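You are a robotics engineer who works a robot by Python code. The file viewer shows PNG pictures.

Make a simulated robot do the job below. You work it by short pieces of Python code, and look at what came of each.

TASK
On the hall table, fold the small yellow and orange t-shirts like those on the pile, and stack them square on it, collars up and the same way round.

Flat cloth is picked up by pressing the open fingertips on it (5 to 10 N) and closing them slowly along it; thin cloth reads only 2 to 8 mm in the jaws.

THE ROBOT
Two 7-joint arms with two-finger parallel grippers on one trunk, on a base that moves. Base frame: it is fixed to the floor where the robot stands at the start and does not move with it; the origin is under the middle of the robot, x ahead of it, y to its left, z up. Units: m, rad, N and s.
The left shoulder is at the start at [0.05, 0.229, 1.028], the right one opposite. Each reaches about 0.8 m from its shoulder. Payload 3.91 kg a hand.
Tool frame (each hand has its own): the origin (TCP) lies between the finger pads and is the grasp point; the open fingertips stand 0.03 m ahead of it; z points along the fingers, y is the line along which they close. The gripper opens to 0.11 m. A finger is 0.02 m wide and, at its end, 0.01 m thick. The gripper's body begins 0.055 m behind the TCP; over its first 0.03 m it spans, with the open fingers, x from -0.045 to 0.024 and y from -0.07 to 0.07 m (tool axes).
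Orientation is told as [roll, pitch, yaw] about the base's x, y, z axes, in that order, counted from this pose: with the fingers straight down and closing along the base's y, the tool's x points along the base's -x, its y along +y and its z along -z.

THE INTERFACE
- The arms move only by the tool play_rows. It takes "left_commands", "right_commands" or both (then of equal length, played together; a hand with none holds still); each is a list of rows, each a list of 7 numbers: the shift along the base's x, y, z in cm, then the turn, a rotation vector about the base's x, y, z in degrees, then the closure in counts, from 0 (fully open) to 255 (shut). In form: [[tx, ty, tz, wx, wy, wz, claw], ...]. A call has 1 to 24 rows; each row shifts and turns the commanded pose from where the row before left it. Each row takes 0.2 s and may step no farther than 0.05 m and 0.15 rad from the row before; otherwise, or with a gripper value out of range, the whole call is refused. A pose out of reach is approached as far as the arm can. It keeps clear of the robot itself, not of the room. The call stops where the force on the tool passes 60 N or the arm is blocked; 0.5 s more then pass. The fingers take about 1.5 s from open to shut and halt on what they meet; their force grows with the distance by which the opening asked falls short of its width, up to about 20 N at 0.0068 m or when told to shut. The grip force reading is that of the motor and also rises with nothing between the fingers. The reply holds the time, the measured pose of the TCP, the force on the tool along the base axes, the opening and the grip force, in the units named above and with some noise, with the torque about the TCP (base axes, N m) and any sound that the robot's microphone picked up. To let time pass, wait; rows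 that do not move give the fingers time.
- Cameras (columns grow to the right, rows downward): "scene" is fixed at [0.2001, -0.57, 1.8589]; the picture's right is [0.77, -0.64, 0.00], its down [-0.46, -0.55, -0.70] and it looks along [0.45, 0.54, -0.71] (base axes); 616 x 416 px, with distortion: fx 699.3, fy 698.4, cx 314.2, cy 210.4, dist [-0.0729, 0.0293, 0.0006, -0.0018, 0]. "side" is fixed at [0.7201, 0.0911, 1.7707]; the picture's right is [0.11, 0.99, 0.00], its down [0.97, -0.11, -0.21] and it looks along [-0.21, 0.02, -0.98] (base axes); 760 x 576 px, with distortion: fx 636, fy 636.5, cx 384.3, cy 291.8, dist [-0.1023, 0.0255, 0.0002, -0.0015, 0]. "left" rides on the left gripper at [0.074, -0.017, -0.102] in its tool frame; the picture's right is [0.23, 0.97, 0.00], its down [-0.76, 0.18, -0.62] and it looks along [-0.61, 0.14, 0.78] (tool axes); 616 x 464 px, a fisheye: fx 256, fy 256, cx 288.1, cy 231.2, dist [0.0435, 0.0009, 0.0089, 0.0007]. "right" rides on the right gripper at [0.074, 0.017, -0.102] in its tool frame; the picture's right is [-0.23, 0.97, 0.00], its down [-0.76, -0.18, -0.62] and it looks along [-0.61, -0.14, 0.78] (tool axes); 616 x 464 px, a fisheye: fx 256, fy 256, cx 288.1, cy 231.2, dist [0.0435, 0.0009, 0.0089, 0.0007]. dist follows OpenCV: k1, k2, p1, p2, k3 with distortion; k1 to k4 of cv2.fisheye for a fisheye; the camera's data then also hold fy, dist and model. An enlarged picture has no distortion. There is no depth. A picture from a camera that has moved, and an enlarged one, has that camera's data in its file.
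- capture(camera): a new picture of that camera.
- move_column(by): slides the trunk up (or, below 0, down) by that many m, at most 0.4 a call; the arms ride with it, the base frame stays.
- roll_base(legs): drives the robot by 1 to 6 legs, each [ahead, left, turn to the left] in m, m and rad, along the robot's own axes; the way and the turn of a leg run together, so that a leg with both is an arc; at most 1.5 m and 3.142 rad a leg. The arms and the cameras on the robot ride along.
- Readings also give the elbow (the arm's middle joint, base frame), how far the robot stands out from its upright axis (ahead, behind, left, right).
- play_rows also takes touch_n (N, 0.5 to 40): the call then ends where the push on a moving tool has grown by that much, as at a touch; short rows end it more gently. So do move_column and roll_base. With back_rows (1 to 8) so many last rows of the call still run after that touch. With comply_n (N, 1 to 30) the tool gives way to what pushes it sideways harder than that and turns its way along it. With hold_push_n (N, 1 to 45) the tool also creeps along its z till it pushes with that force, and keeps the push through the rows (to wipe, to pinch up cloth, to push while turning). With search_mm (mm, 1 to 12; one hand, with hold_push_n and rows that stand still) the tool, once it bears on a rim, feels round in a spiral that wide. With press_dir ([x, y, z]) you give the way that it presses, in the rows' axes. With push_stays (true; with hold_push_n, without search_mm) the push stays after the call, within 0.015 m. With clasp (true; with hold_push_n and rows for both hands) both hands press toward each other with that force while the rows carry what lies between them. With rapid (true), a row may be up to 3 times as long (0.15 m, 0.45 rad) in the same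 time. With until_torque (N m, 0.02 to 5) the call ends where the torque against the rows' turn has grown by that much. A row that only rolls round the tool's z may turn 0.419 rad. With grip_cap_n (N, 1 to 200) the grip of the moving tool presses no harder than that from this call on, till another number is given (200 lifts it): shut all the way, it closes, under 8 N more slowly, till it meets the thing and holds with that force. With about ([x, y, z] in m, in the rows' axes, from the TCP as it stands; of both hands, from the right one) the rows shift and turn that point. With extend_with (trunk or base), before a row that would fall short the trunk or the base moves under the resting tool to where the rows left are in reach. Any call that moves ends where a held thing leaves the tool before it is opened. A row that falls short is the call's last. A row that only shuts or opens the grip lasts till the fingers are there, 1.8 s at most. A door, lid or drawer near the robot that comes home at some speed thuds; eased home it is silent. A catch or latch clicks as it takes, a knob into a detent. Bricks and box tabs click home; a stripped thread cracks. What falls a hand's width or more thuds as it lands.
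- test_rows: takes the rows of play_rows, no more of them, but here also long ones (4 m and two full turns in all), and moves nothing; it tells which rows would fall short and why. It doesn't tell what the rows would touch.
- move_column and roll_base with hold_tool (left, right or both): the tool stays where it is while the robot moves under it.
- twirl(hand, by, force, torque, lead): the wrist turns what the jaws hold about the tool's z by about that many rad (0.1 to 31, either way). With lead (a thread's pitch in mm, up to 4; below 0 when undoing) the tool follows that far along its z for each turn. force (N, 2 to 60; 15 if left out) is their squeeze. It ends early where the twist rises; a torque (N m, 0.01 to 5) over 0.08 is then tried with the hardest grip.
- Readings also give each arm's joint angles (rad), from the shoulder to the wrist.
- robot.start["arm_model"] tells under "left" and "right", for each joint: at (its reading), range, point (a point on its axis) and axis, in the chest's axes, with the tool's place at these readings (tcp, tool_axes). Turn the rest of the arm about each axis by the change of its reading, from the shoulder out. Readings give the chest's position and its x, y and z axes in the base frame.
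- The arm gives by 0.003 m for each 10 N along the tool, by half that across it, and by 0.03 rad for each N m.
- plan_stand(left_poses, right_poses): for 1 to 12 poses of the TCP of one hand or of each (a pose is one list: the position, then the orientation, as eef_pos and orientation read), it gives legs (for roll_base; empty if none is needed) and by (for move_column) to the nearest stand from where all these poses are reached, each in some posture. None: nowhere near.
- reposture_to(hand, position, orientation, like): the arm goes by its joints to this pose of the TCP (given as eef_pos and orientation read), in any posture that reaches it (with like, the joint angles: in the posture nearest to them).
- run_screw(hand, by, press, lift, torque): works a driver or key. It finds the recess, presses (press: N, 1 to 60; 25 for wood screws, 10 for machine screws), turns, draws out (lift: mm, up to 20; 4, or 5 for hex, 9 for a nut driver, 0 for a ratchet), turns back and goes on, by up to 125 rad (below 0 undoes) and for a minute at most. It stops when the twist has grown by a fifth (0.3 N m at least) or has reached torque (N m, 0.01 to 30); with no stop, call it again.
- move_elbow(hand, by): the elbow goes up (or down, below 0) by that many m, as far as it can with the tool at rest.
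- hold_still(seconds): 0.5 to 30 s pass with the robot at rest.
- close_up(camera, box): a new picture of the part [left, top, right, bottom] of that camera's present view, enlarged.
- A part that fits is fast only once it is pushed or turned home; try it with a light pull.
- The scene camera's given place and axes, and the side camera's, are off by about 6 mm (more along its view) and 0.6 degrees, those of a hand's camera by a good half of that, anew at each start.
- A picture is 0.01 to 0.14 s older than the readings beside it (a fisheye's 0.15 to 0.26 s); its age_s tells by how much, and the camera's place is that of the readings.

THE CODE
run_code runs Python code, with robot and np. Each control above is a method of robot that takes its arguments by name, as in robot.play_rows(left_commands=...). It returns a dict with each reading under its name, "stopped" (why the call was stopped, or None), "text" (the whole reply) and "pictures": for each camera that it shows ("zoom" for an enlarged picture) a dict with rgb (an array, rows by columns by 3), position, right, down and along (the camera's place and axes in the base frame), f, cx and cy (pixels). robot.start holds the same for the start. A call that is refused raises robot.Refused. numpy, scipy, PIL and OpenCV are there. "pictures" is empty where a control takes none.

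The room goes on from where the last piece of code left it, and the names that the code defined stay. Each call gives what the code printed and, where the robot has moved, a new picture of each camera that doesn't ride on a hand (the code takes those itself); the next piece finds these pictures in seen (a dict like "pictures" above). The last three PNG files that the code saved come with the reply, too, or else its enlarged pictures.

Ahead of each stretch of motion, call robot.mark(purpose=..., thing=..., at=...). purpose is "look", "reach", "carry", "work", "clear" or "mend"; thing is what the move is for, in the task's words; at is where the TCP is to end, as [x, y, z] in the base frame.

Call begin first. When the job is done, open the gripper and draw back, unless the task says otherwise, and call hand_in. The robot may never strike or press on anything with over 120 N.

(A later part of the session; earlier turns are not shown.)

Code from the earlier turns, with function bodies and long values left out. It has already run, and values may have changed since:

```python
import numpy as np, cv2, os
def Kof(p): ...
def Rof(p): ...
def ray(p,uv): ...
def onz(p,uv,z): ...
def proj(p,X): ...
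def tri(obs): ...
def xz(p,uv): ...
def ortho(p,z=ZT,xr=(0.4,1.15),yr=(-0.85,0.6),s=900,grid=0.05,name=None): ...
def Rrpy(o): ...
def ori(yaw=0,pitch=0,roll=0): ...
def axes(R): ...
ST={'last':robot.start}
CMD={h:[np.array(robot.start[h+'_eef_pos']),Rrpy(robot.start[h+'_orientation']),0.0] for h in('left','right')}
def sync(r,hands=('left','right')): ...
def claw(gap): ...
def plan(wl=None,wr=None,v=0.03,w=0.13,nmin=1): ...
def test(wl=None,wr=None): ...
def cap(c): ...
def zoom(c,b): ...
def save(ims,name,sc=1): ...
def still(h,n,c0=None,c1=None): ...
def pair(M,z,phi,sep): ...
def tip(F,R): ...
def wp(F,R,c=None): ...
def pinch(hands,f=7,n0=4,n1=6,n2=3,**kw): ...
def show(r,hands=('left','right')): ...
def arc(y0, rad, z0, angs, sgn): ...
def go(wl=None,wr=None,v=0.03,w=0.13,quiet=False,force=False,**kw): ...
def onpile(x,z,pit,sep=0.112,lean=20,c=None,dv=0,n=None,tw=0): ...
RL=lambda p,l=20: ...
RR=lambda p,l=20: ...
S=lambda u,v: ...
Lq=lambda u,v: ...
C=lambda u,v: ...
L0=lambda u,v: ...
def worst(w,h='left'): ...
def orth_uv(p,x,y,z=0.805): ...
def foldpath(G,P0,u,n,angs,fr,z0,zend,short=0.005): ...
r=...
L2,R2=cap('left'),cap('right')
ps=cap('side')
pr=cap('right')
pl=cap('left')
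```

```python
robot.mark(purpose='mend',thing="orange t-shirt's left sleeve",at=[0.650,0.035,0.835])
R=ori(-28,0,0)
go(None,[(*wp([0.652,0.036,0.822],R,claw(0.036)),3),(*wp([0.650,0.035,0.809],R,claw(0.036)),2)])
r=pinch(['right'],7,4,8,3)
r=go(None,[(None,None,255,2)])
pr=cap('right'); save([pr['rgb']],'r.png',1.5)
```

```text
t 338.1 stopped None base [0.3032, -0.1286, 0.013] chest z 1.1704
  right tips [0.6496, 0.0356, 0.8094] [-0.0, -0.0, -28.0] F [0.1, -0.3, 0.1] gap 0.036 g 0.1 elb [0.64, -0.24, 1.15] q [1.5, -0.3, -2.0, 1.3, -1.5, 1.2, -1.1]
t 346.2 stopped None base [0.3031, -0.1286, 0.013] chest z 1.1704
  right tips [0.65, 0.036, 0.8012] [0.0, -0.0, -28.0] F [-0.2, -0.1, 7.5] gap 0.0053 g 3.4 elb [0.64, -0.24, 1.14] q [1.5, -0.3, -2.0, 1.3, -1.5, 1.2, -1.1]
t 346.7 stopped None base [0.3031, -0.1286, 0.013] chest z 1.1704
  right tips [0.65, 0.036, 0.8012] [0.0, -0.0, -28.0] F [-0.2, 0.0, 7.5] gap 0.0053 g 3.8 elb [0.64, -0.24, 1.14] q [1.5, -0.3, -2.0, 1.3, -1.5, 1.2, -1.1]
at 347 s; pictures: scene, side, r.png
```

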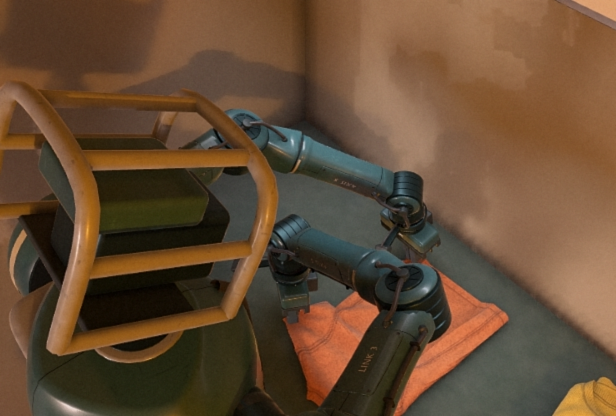

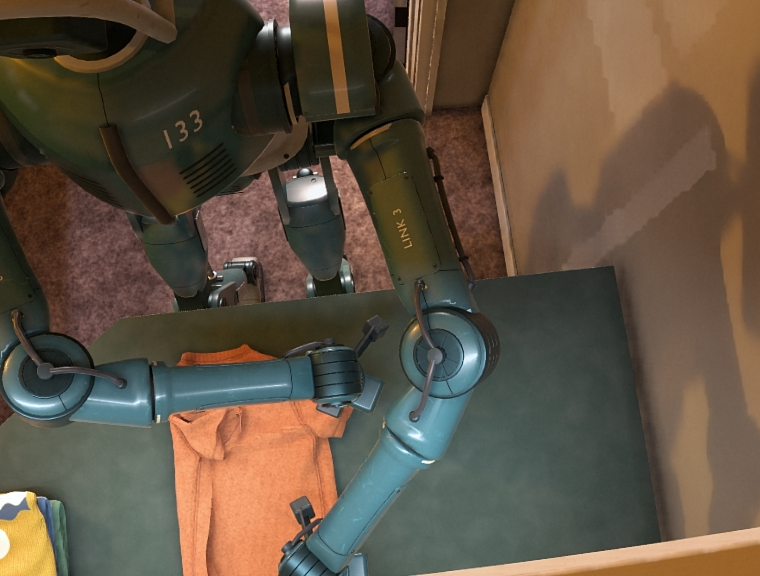

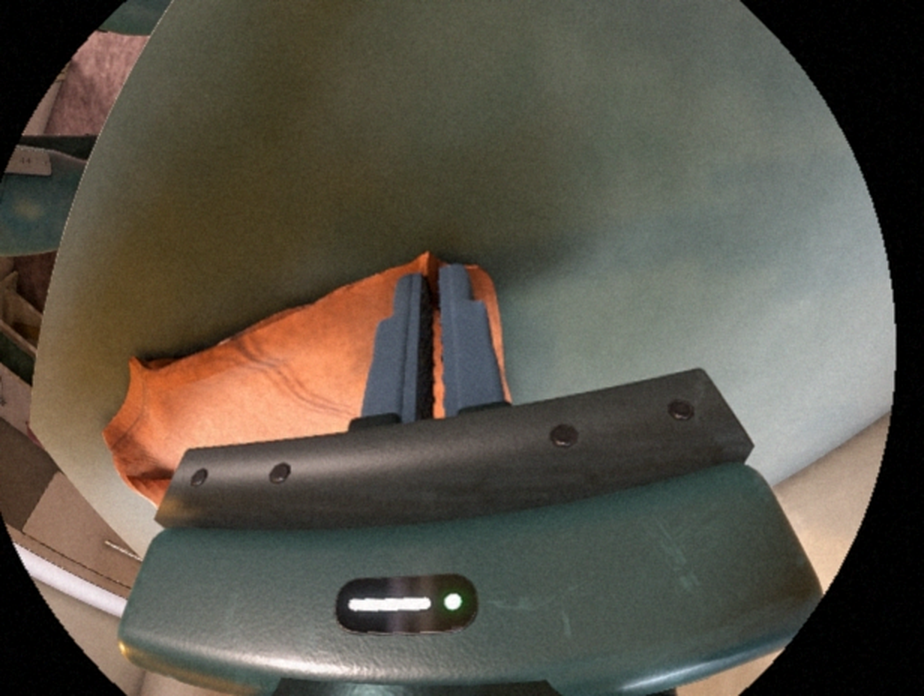

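```python
P0=np.array([0.58,-0.062]);P1=np.array([0.94,-0.052]);u=(P1-P0)/np.linalg.norm(P1-P0);n=np.array([-u[1],u[0]])
angs=[30,58,86,114,142]
pR,dR=foldpath([0.650,0.036],P0,u,n,angs,[.95,.92,.92,.88,.86],0.803,0.822,0.008)
pL,dL=foldpath([0.9254,-0.0082],P0,u,n,angs,[1,1,1,1,1],0.808,0.817,0.004)
print(np.round(pR,3),dR,np.round(pL,3),dL)
yaws=[-20,-10,0,10,21,30];rR=[4,10,16,22,27,30];rL=[2,5,8,11,13,15]
WR=[wp(p,ori(y,0,r_),255) for p,y,r_ in zip(pR,yaws,rR)]
WL=[wp(p,ori(0,15,r_),255) for p,r_ in zip(pL,rL)]
test(WL,WR)
robot.mark(purpose='work',thing='orange t-shirt: fold left side in',at=list(map(float,WR[-1][0])))
r=go(WL[:4],WR[:4],v=0.022)
pr=cap('right');pl=cap('left'); save([pr['rgb'],pl['rgb']],'r.png',1.2)
```

```text
[[ 0.65   0.019  0.849]
 [ 0.651 -0.013  0.878]
 [ 0.652 -0.054  0.891]
 [ 0.654 -0.094  0.88 ]
 [ 0.654 -0.125  0.854]
 [ 0.655 -0.148  0.822]] 0.09601851851714167 [[ 0.926 -0.014  0.83 ]
 [ 0.926 -0.029  0.845]
 [ 0.927 -0.049  0.852]
 [ 0.927 -0.07   0.848]
 [ 0.928 -0.087  0.835]
 [ 0.928 -0.093  0.817]] 0.044188510806298216
every row is in reach
t 349.6 stopped None base [0.3031, -0.1286, 0.013] chest z 1.1708
  left tips [0.9261, -0.0703, 0.8484] [11.0, -15.0, -3.0] F [0.2, -0.8, 0.1] gap 0.0022 g 6.8 elb [0.66, 0.08, 1.15] q [1.5, -0.0, -2.0, 0.8, -1.6, 1.2, -2.2]
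  right tips [0.6535, -0.0954, 0.8794] [21.0, -4.0, 9.0] F [0.2, -0.1, 0.2] gap 0.0024 g 20.4 elb [0.64, -0.46, 1.18] q [1.6, 0.4, -1.9, 2.0, -1.7, 0.8, -1.7]
at 350 s; pictures: scene, side, r.png
```

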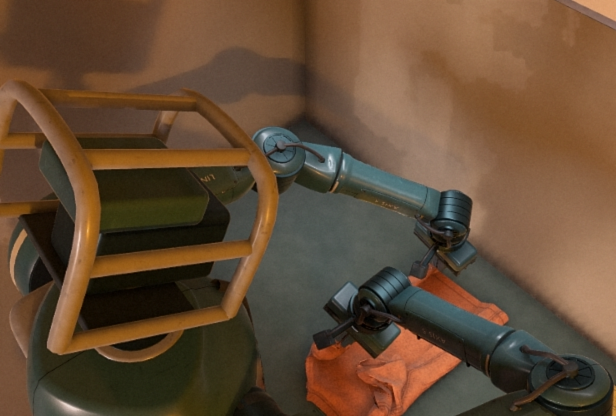

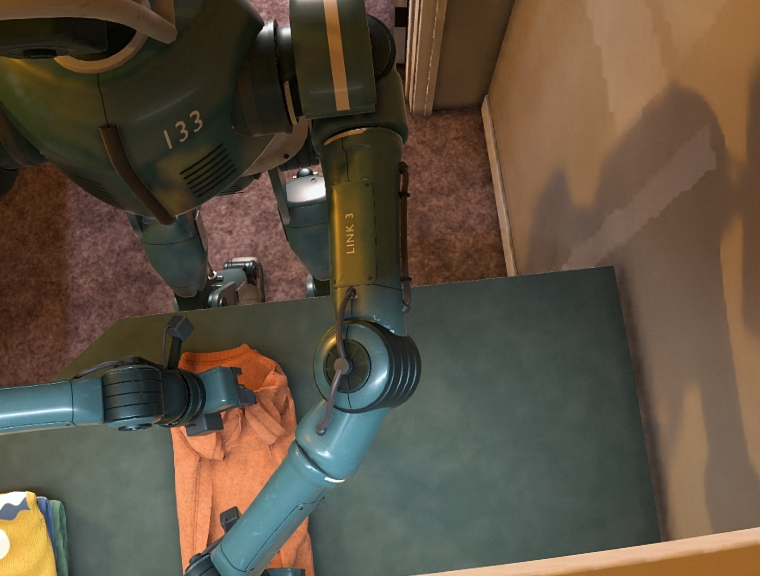

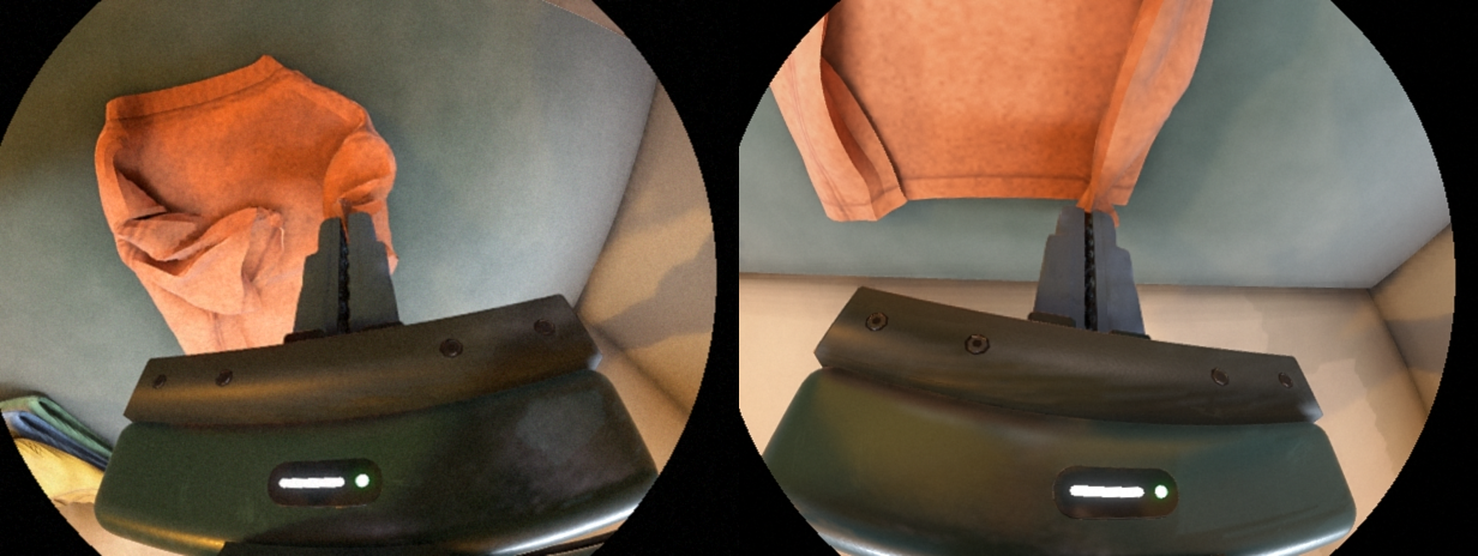

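```python
r=go(WL[4:],WR[4:],v=0.018)
pr=cap('right');pl=cap('left');ps=cap('side'); save([pr['rgb'],pl['rgb']],'r.png',1.2)
b=ortho(ps,0.806,(0.53,0.95),(-0.30,0.1),1800,0.02,'o2.png')
a=ortho(pl,0.806,(0.72,1.0),(-0.28,0.04),2200,0.02,'o1.png')
```

```text
t 351.4 stopped None base [0.3032, -0.1286, 0.013] chest z 1.1708
  left tips [0.9268, -0.0923, 0.8169] [16.0, -15.0, -4.0] F [0.3, -0.8, 0.2] gap 0.002 g 5.8 elb [0.65, 0.03, 1.12] q [1.4, -0.2, -2.1, 0.6, -1.6, 1.2, -2.3]
  right tips [0.6556, -0.1497, 0.821] [26.0, -15.0, 27.0] F [0.2, 0.0, 0.2] gap 0.0024 g 20.2 elb [0.61, -0.53, 1.15] q [1.5, 0.6, -2.1, 2.0, -1.8, 0.6, -2.2]
at 352 s; pictures: scene, side, r.png, o2.png, o1.png
```

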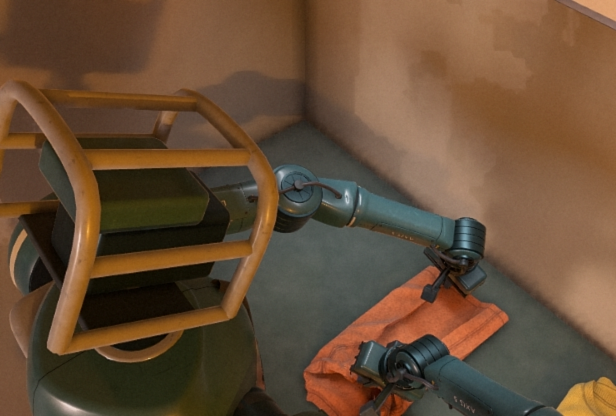

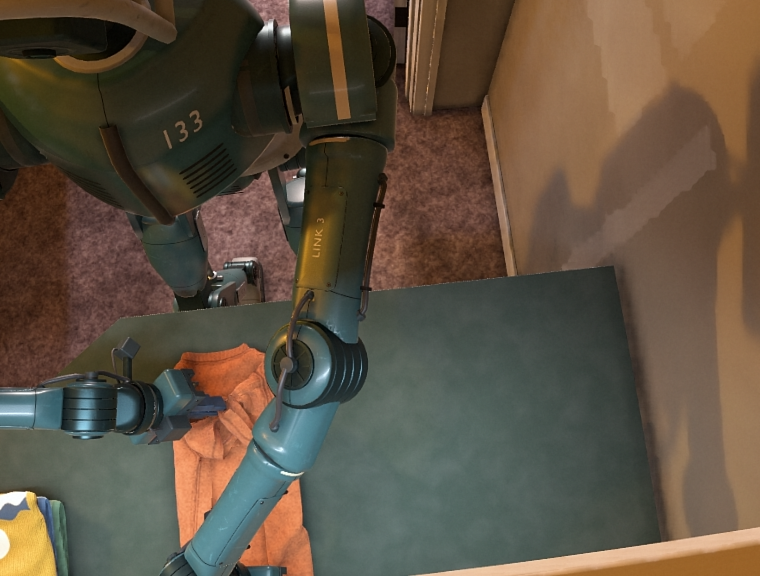

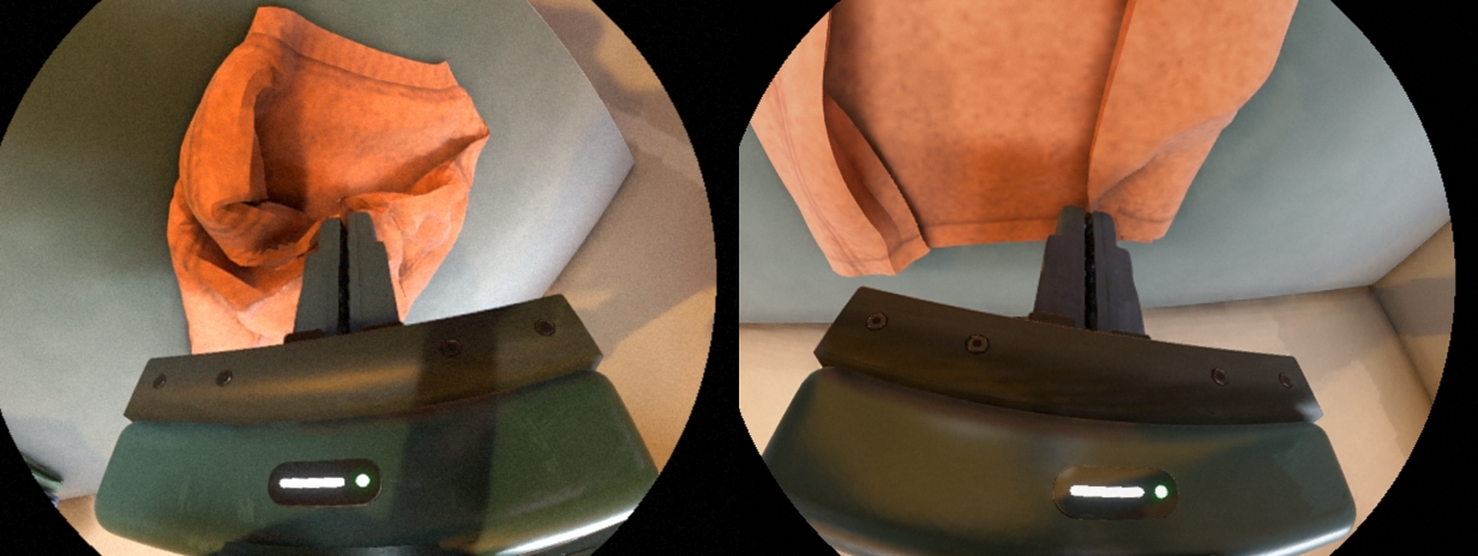

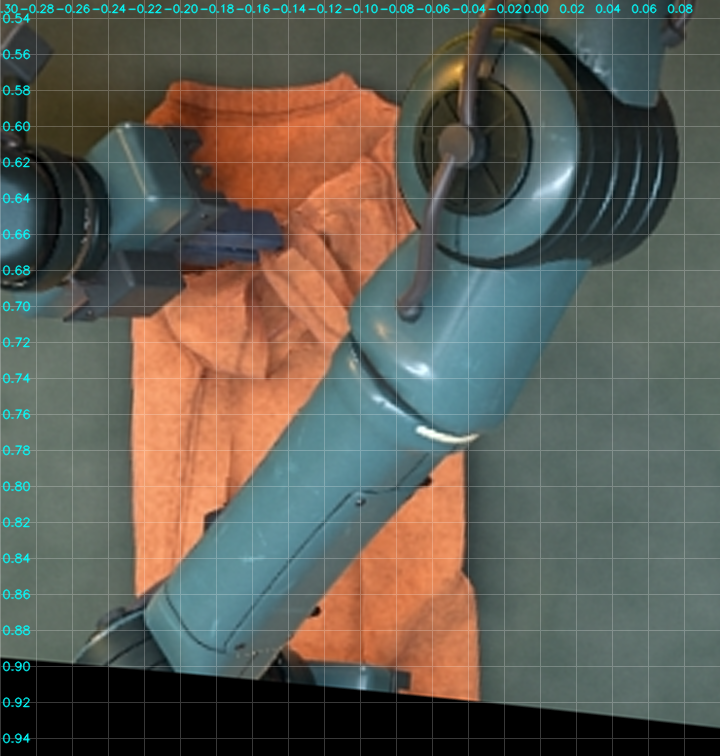

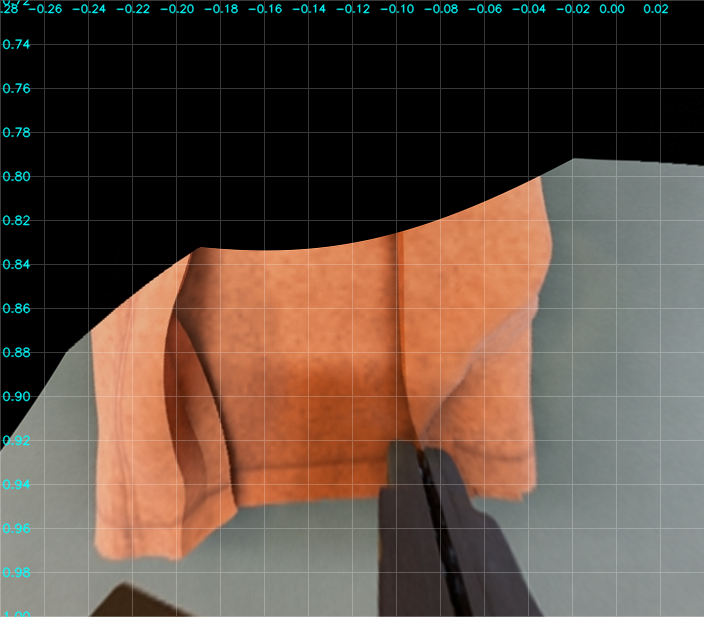

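```python
z1=zoom('left',[200,0,480,220]); z2=zoom('scene',[290,240,530,416]); z3=zoom('right',[120,0,440,300])
save([z1['rgb']],'z1.png',1.4);save([z2['rgb']],'z2.png',1.4);save([z3['rgb']],'z3.png',1.4)
```

```text
at 352 s; pictures: z1.png, z2.png, z3.png
```

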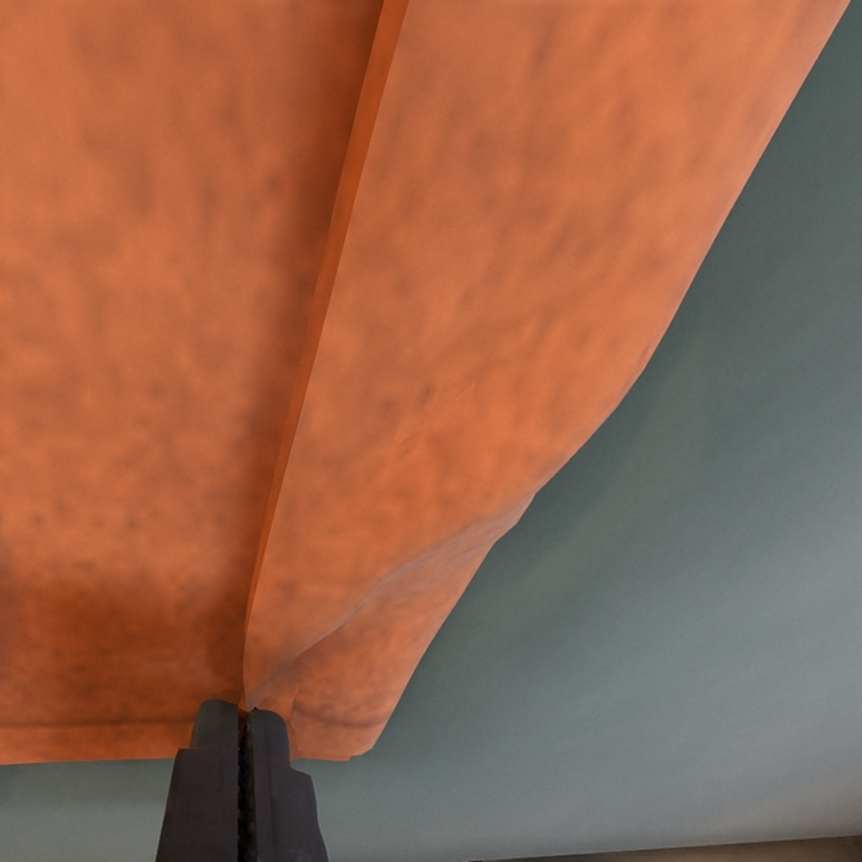

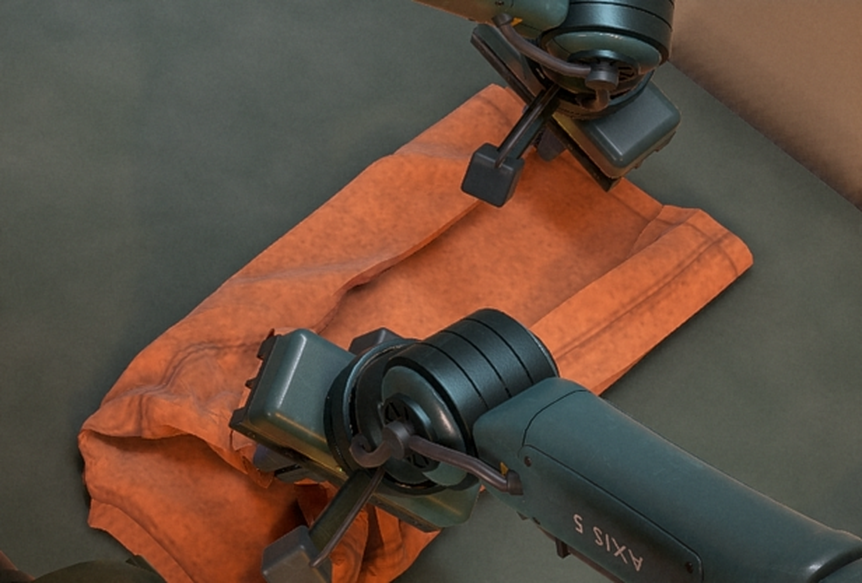

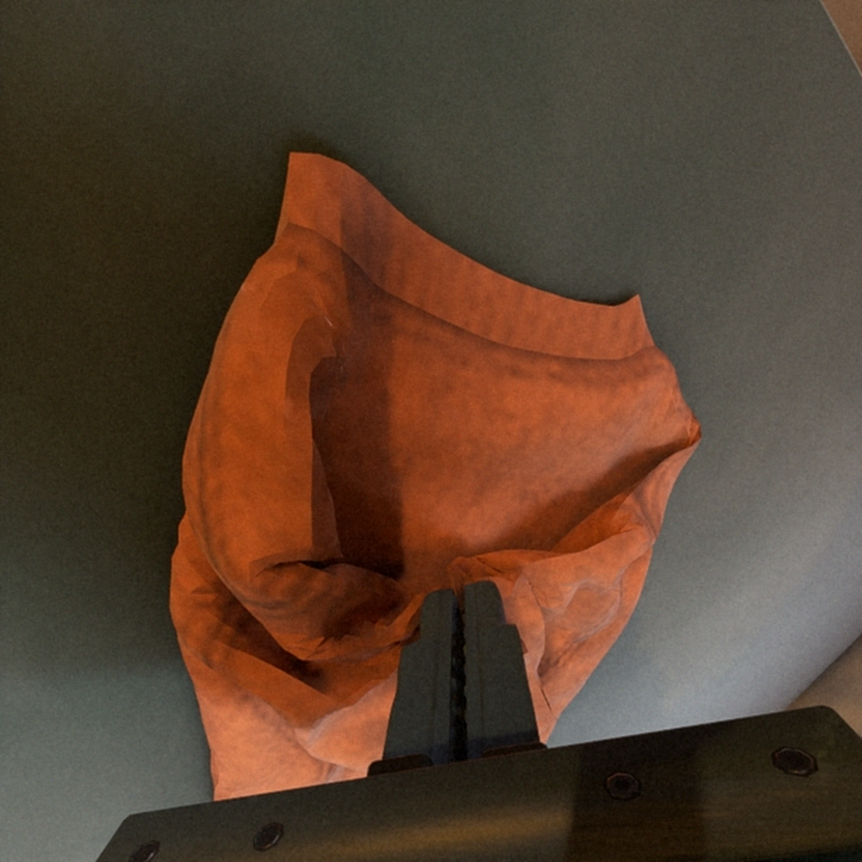

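```python
pc=cap('scene')
a=ortho(pc,0.808,(0.53,1.0),(-0.30,0.06),1800,0.02,'o1.png')
a=ortho(pr,0.808,(0.53,0.8),(-0.30,0.06),2200,0.02,'o2.png')
```

```text
at 352 s; pictures: o1.png, o2.png
```

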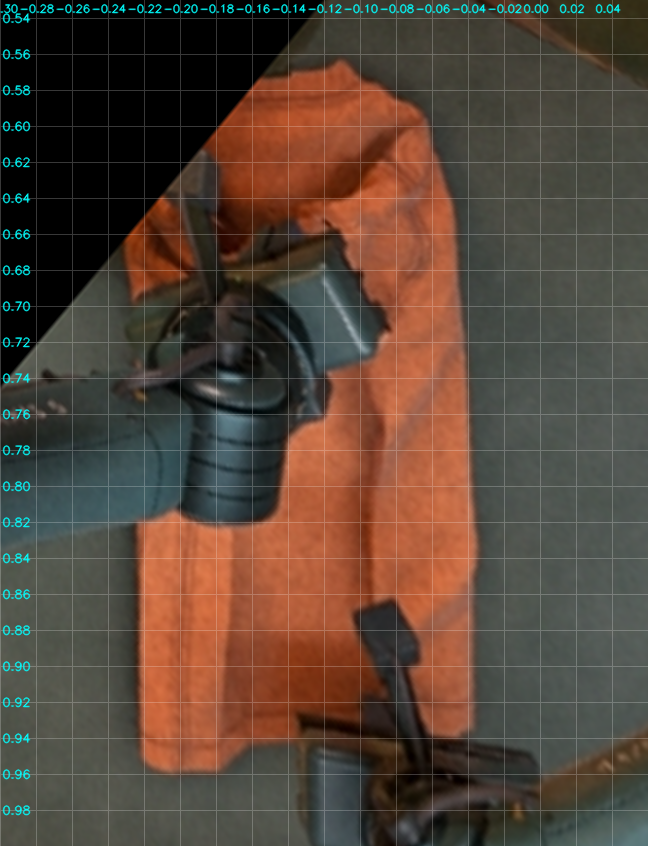

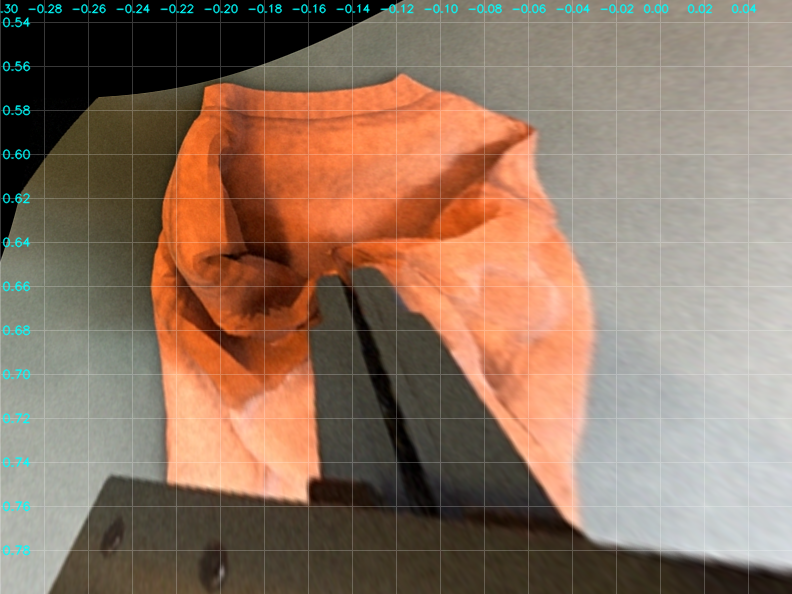

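```python
robot.mark(purpose='work',thing='orange t-shirt: fold left side in',at=[0.657,-0.187,0.852])
r=go([wp([0.928,-0.108,0.826],ori(0,15,15)),wp([0.929,-0.128,0.821],ori(0,15,15))],[wp([0.656,-0.158,0.834],ori(30,0,30)),wp([0.657,-0.172,0.831],ori(30,0,30))],v=0.012)
pr=cap('right');pl=cap('left');pc=cap('scene');ps=cap('side'); save([pr['rgb'],pl['rgb']],'r.png',1.2)
a=ortho(pc,0.808,(0.53,1.0),(-0.30,0.02),1800,0.02)
b=ortho(ps,0.808,(0.53,1.0),(-0.30,0.02),1800,0.02)
save([a,b],'o1.png',1)
```

```text
t 353.0 stopped None base [0.3032, -0.1286, 0.013] chest z 1.1713
  left tips [0.9275, -0.1275, 0.8208] [15.0, -15.0, -4.0] F [0.1, -0.4, 0.2] gap 0.002 g 6.5 elb [0.62, -0.03, 1.1] q [1.4, -0.4, -2.0, 0.2, -1.6, 1.2, -2.5]
  right tips [0.657, -0.1726, 0.8309] [26.0, -15.0, 27.0] F [0.1, -0.3, 0.2] gap 0.0024 g 19.7 elb [0.6, -0.54, 1.16] q [1.6, 0.7, -2.1, 2.1, -1.7, 0.6, -2.3]
at 353 s; pictures: scene, side, r.png, o1.png
```

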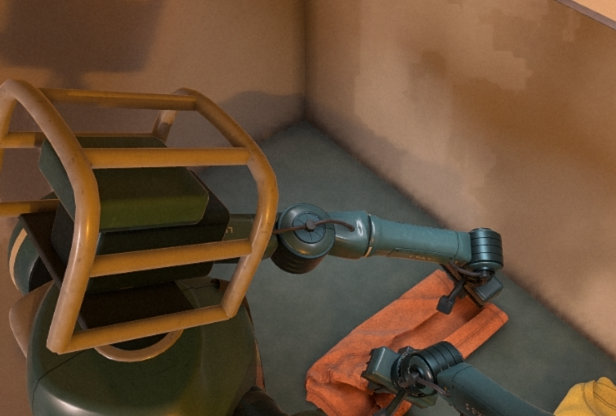

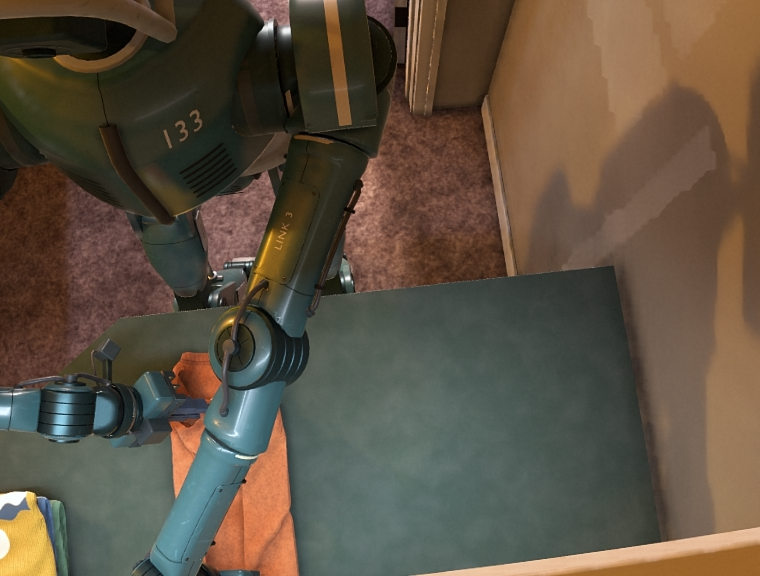

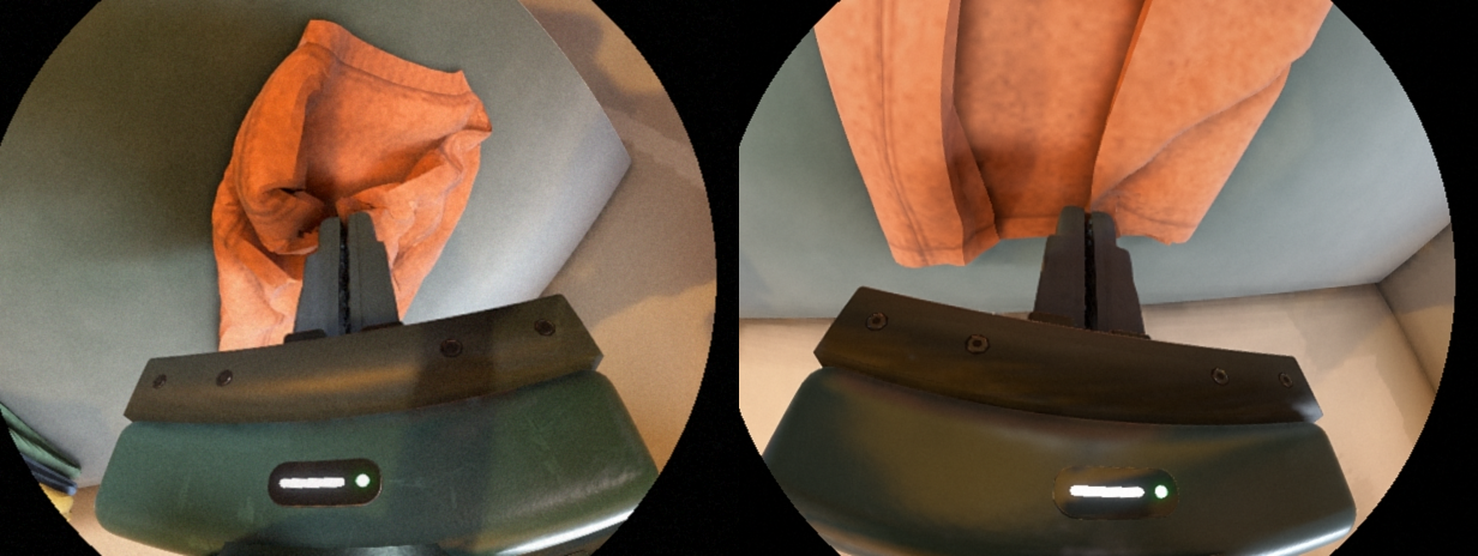

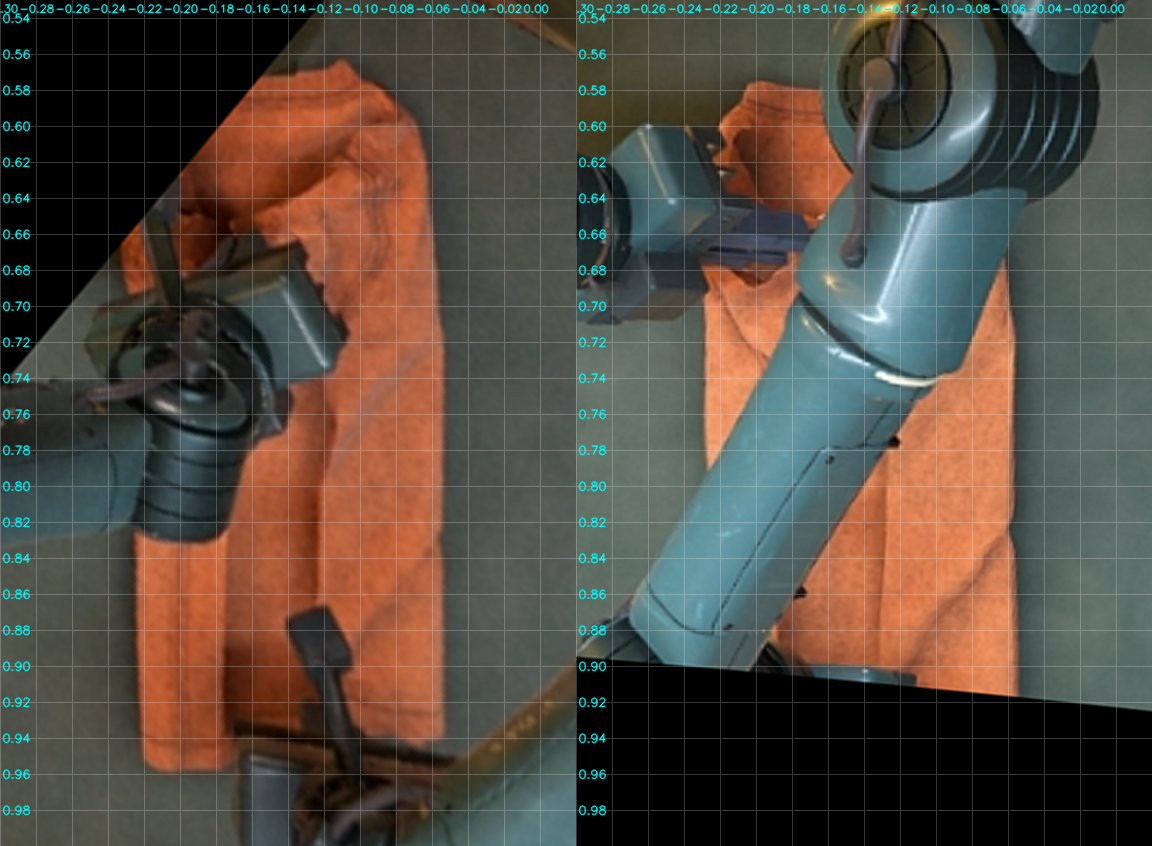

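```python
robot.mark(purpose='clear',thing='orange t-shirt',at=[0.72,-0.22,0.95])
RLh=ori(0,15,15);RRs=ori(30,0,30)
WL=[wp([0.929,-0.136,0.814],RLh),(None,None,claw(0.02),3),(None,None,claw(0.02),1),wp([0.922,-0.142,0.845],RLh),wp([0.91,-0.10,0.90],ori(35,8,0),claw(0.035))]
WR=[wp([0.657,-0.175,0.824],RRs),(None,None,claw(0.02),3),(None,None,claw(0.02),1),wp([0.657,-0.189,0.855],RRs),wp([0.71,-0.22,0.92],ori(-10,0,22),claw(0.035))]
r=go(WL,WR,v=0.025)
pr=cap('right');pl=cap('left');pc=cap('scene');ps=cap('side'); save([pr['rgb'],pl['rgb']],'r.png',1.2)
a=ortho(pc,0.808,(0.53,1.0),(-0.30,0.02),1800,0.02)
b=ortho(ps,0.808,(0.53,1.0),(-0.30,0.02),1800,0.02)
save([a,b],'o1.png',1)
a=ortho(pr,0.808,(0.53,1.0),(-0.30,0.02),1800,0.02)
b=ortho(pl,0.808,(0.53,1.0),(-0.30,0.02),1800,0.02)
save([a,b],'o2.png',1)
```

```text
Traceback (most recent call last):
  File "code97", line 5, in <module>
    r=go(WL,WR,v=0.025)
  File "code53", line 7, in go
    if 'every row is in reach' not in t and not force: raise RuntimeError(t)
                                                       ^^^^^^^^^^^^^^^^^^^^^
RuntimeError: left hand would fall short: row 1, 2, 3, 4, 5 (row 1: joint 2 at its end (1 is at the shoulder); short by 0.011 m and 0.0 rad; another posture of the arm reaches the last pose; with extend_with the robot looks for a place from which the rows are in reach)
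at 353 s; pictures: scene, side
```

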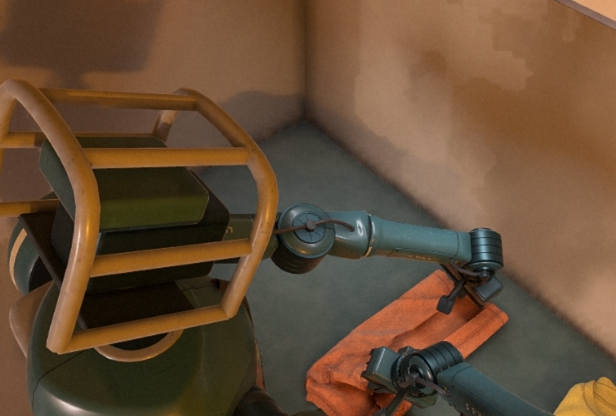

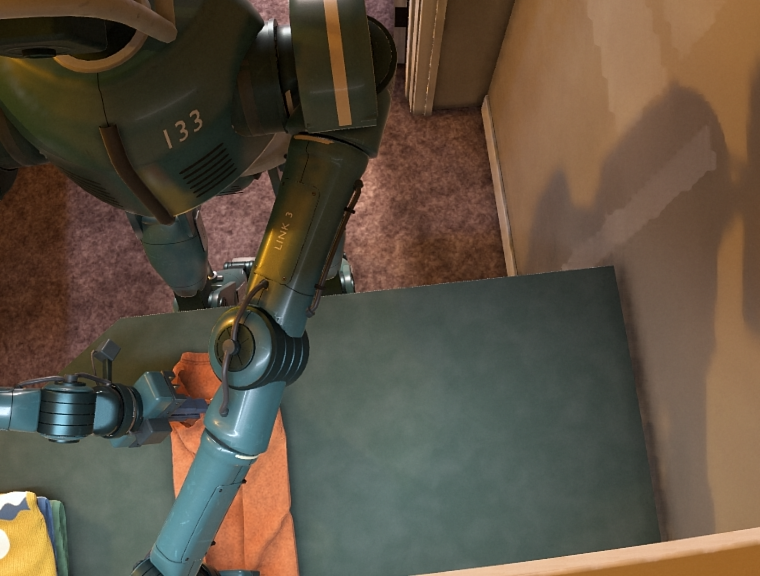

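```python
RLh=ori(0,16,7)
WL=[wp([0.929,-0.135,0.814],RLh),(None,None,claw(0.02),3),(None,None,claw(0.02),1),wp([0.921,-0.137,0.845],RLh),wp([0.91,-0.09,0.90],ori(35,8,-5),claw(0.035))]
test(WL,WR)
r=go(WL,WR,v=0.025)
pr=cap('right');pl=cap('left');pc=cap('scene');ps=cap('side'); save([pr['rgb'],pl['rgb']],'r.png',1.2)
a=ortho(pc,0.808,(0.53,1.0),(-0.30,0.02),1800,0.02)
b=ortho(ps,0.808,(0.53,1.0),(-0.30,0.02),1800,0.02)
save([a,b],'o1.png',1)
a=ortho(pr,0.808,(0.53,1.0),(-0.30,0.02),1800,0.02)
b=ortho(pl,0.808,(0.53,1.0),(-0.30,0.02),1800,0.02)
save([a,b],'o2.png',1)
```

```text
every row is in reach
t 366.0 stopped None base [0.3031, -0.1286, 0.013] chest z 1.1698
  left tips [0.9089, -0.0898, 0.9001] [-9.0, -4.0, 36.0] F [-0.1, 0.2, 0.1] gap 0.035 g 0.0 elb [0.66, 0.13, 1.17] q [1.6, 0.1, -1.8, 1.0, -1.4, 1.2, -1.7]
  right tips [0.71, -0.2203, 0.92] [22.0, 4.0, -9.0] F [0.0, -0.2, 0.2] gap 0.0355 g 0.0 elb [0.58, -0.56, 1.22] q [1.8, 0.8, -2.0, 2.0, -1.3, 0.9, -1.9]
at 366 s; pictures: scene, side, r.png, o1.png, o2.png
```

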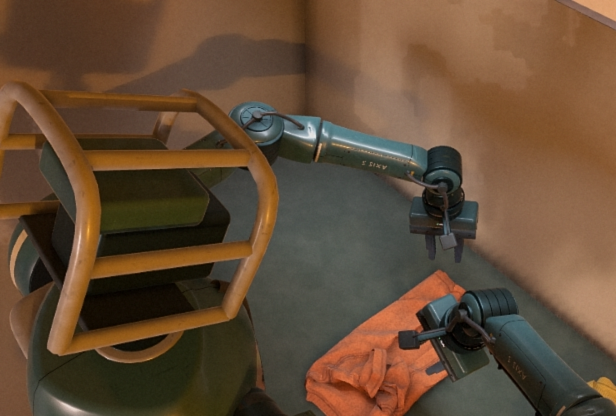

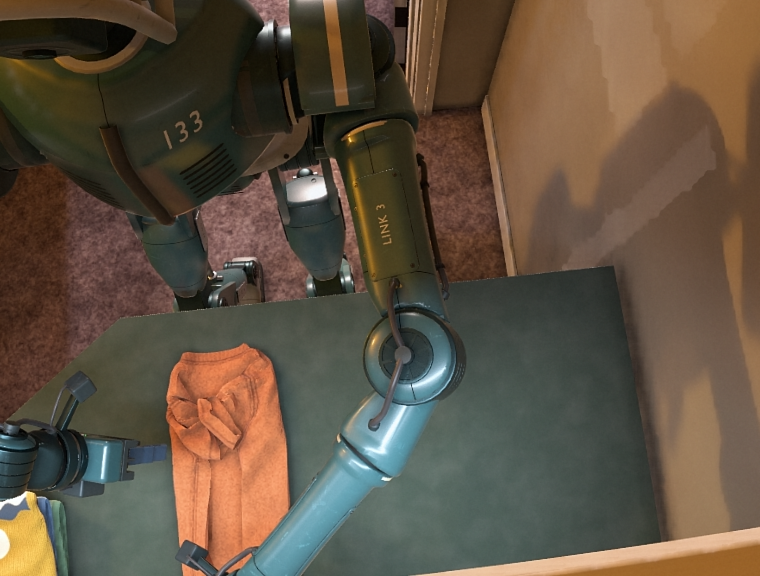

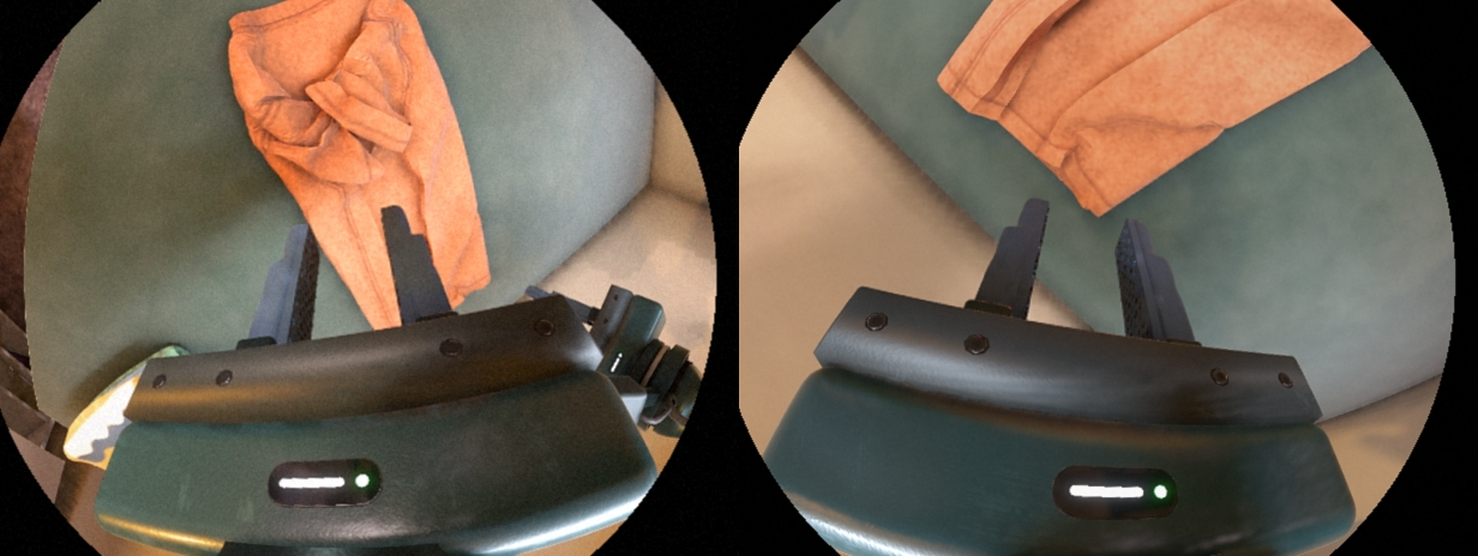

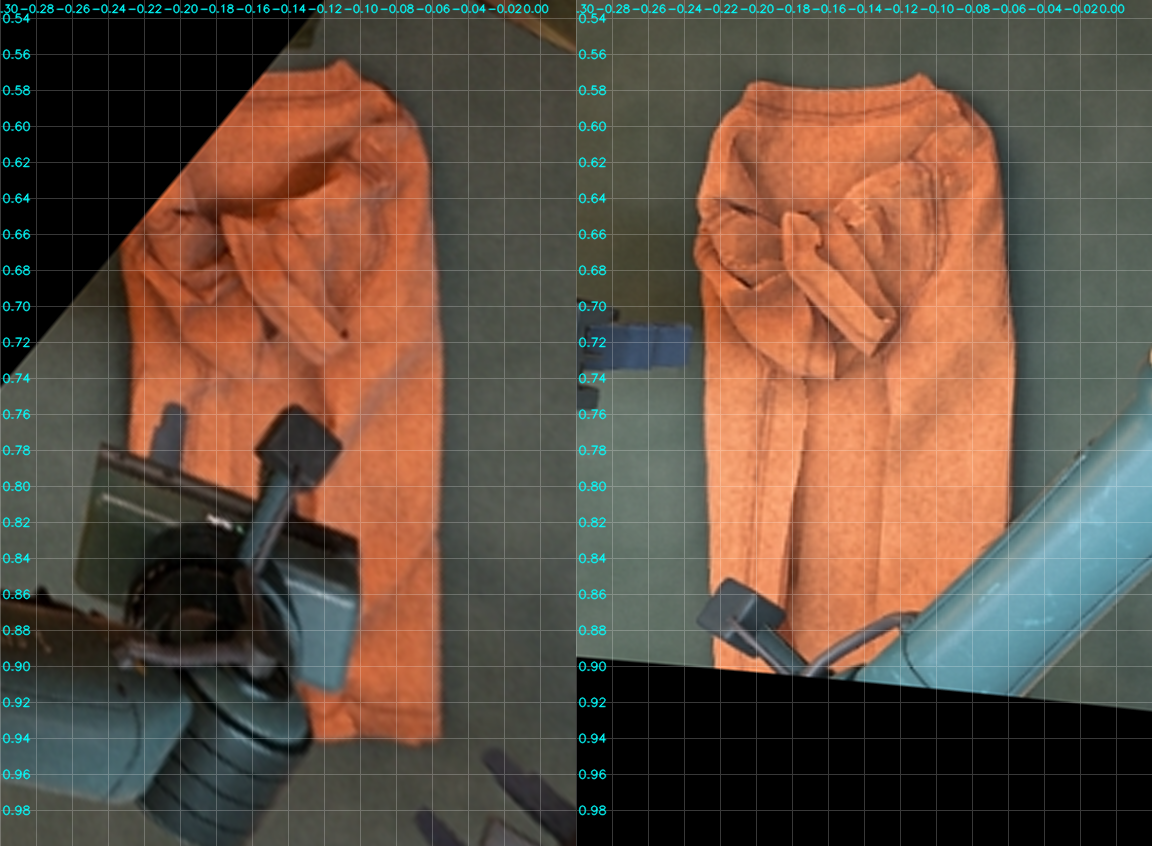

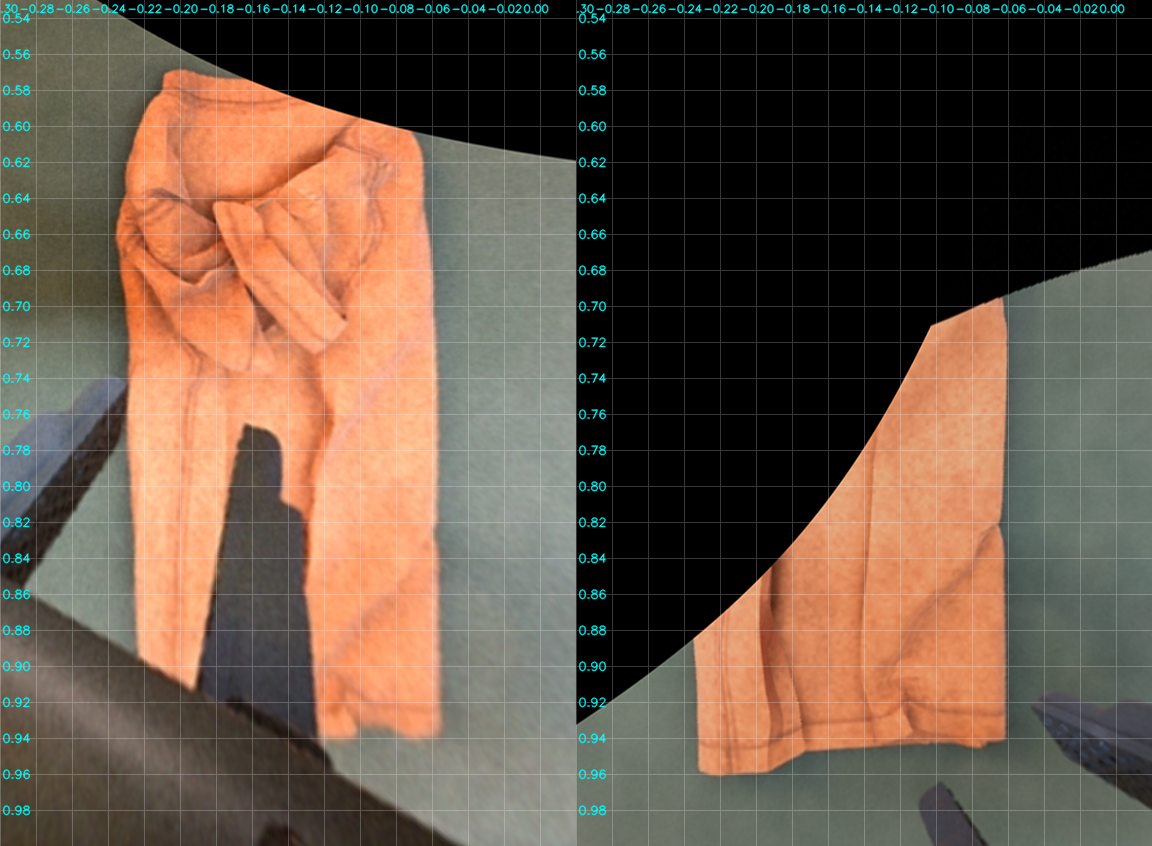

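```python
z1=zoom('side',[155,335,295,475]); z2=zoom('scene',[295,310,435,416]); z3=zoom('right',[170,0,400,190])
save([z1['rgb']],'z1.png',1.2);save([z2['rgb']],'z2.png',1.2);save([z3['rgb']],'z3.png',1.2)
print(z1['rgb'].shape,z2['rgb'].shape,z3['rgb'].shape)
```

```text
(575, 760, 3) (417, 616, 3) (616, 616, 3)
at 366 s; pictures: z1.png, z2.png, z3.png
```

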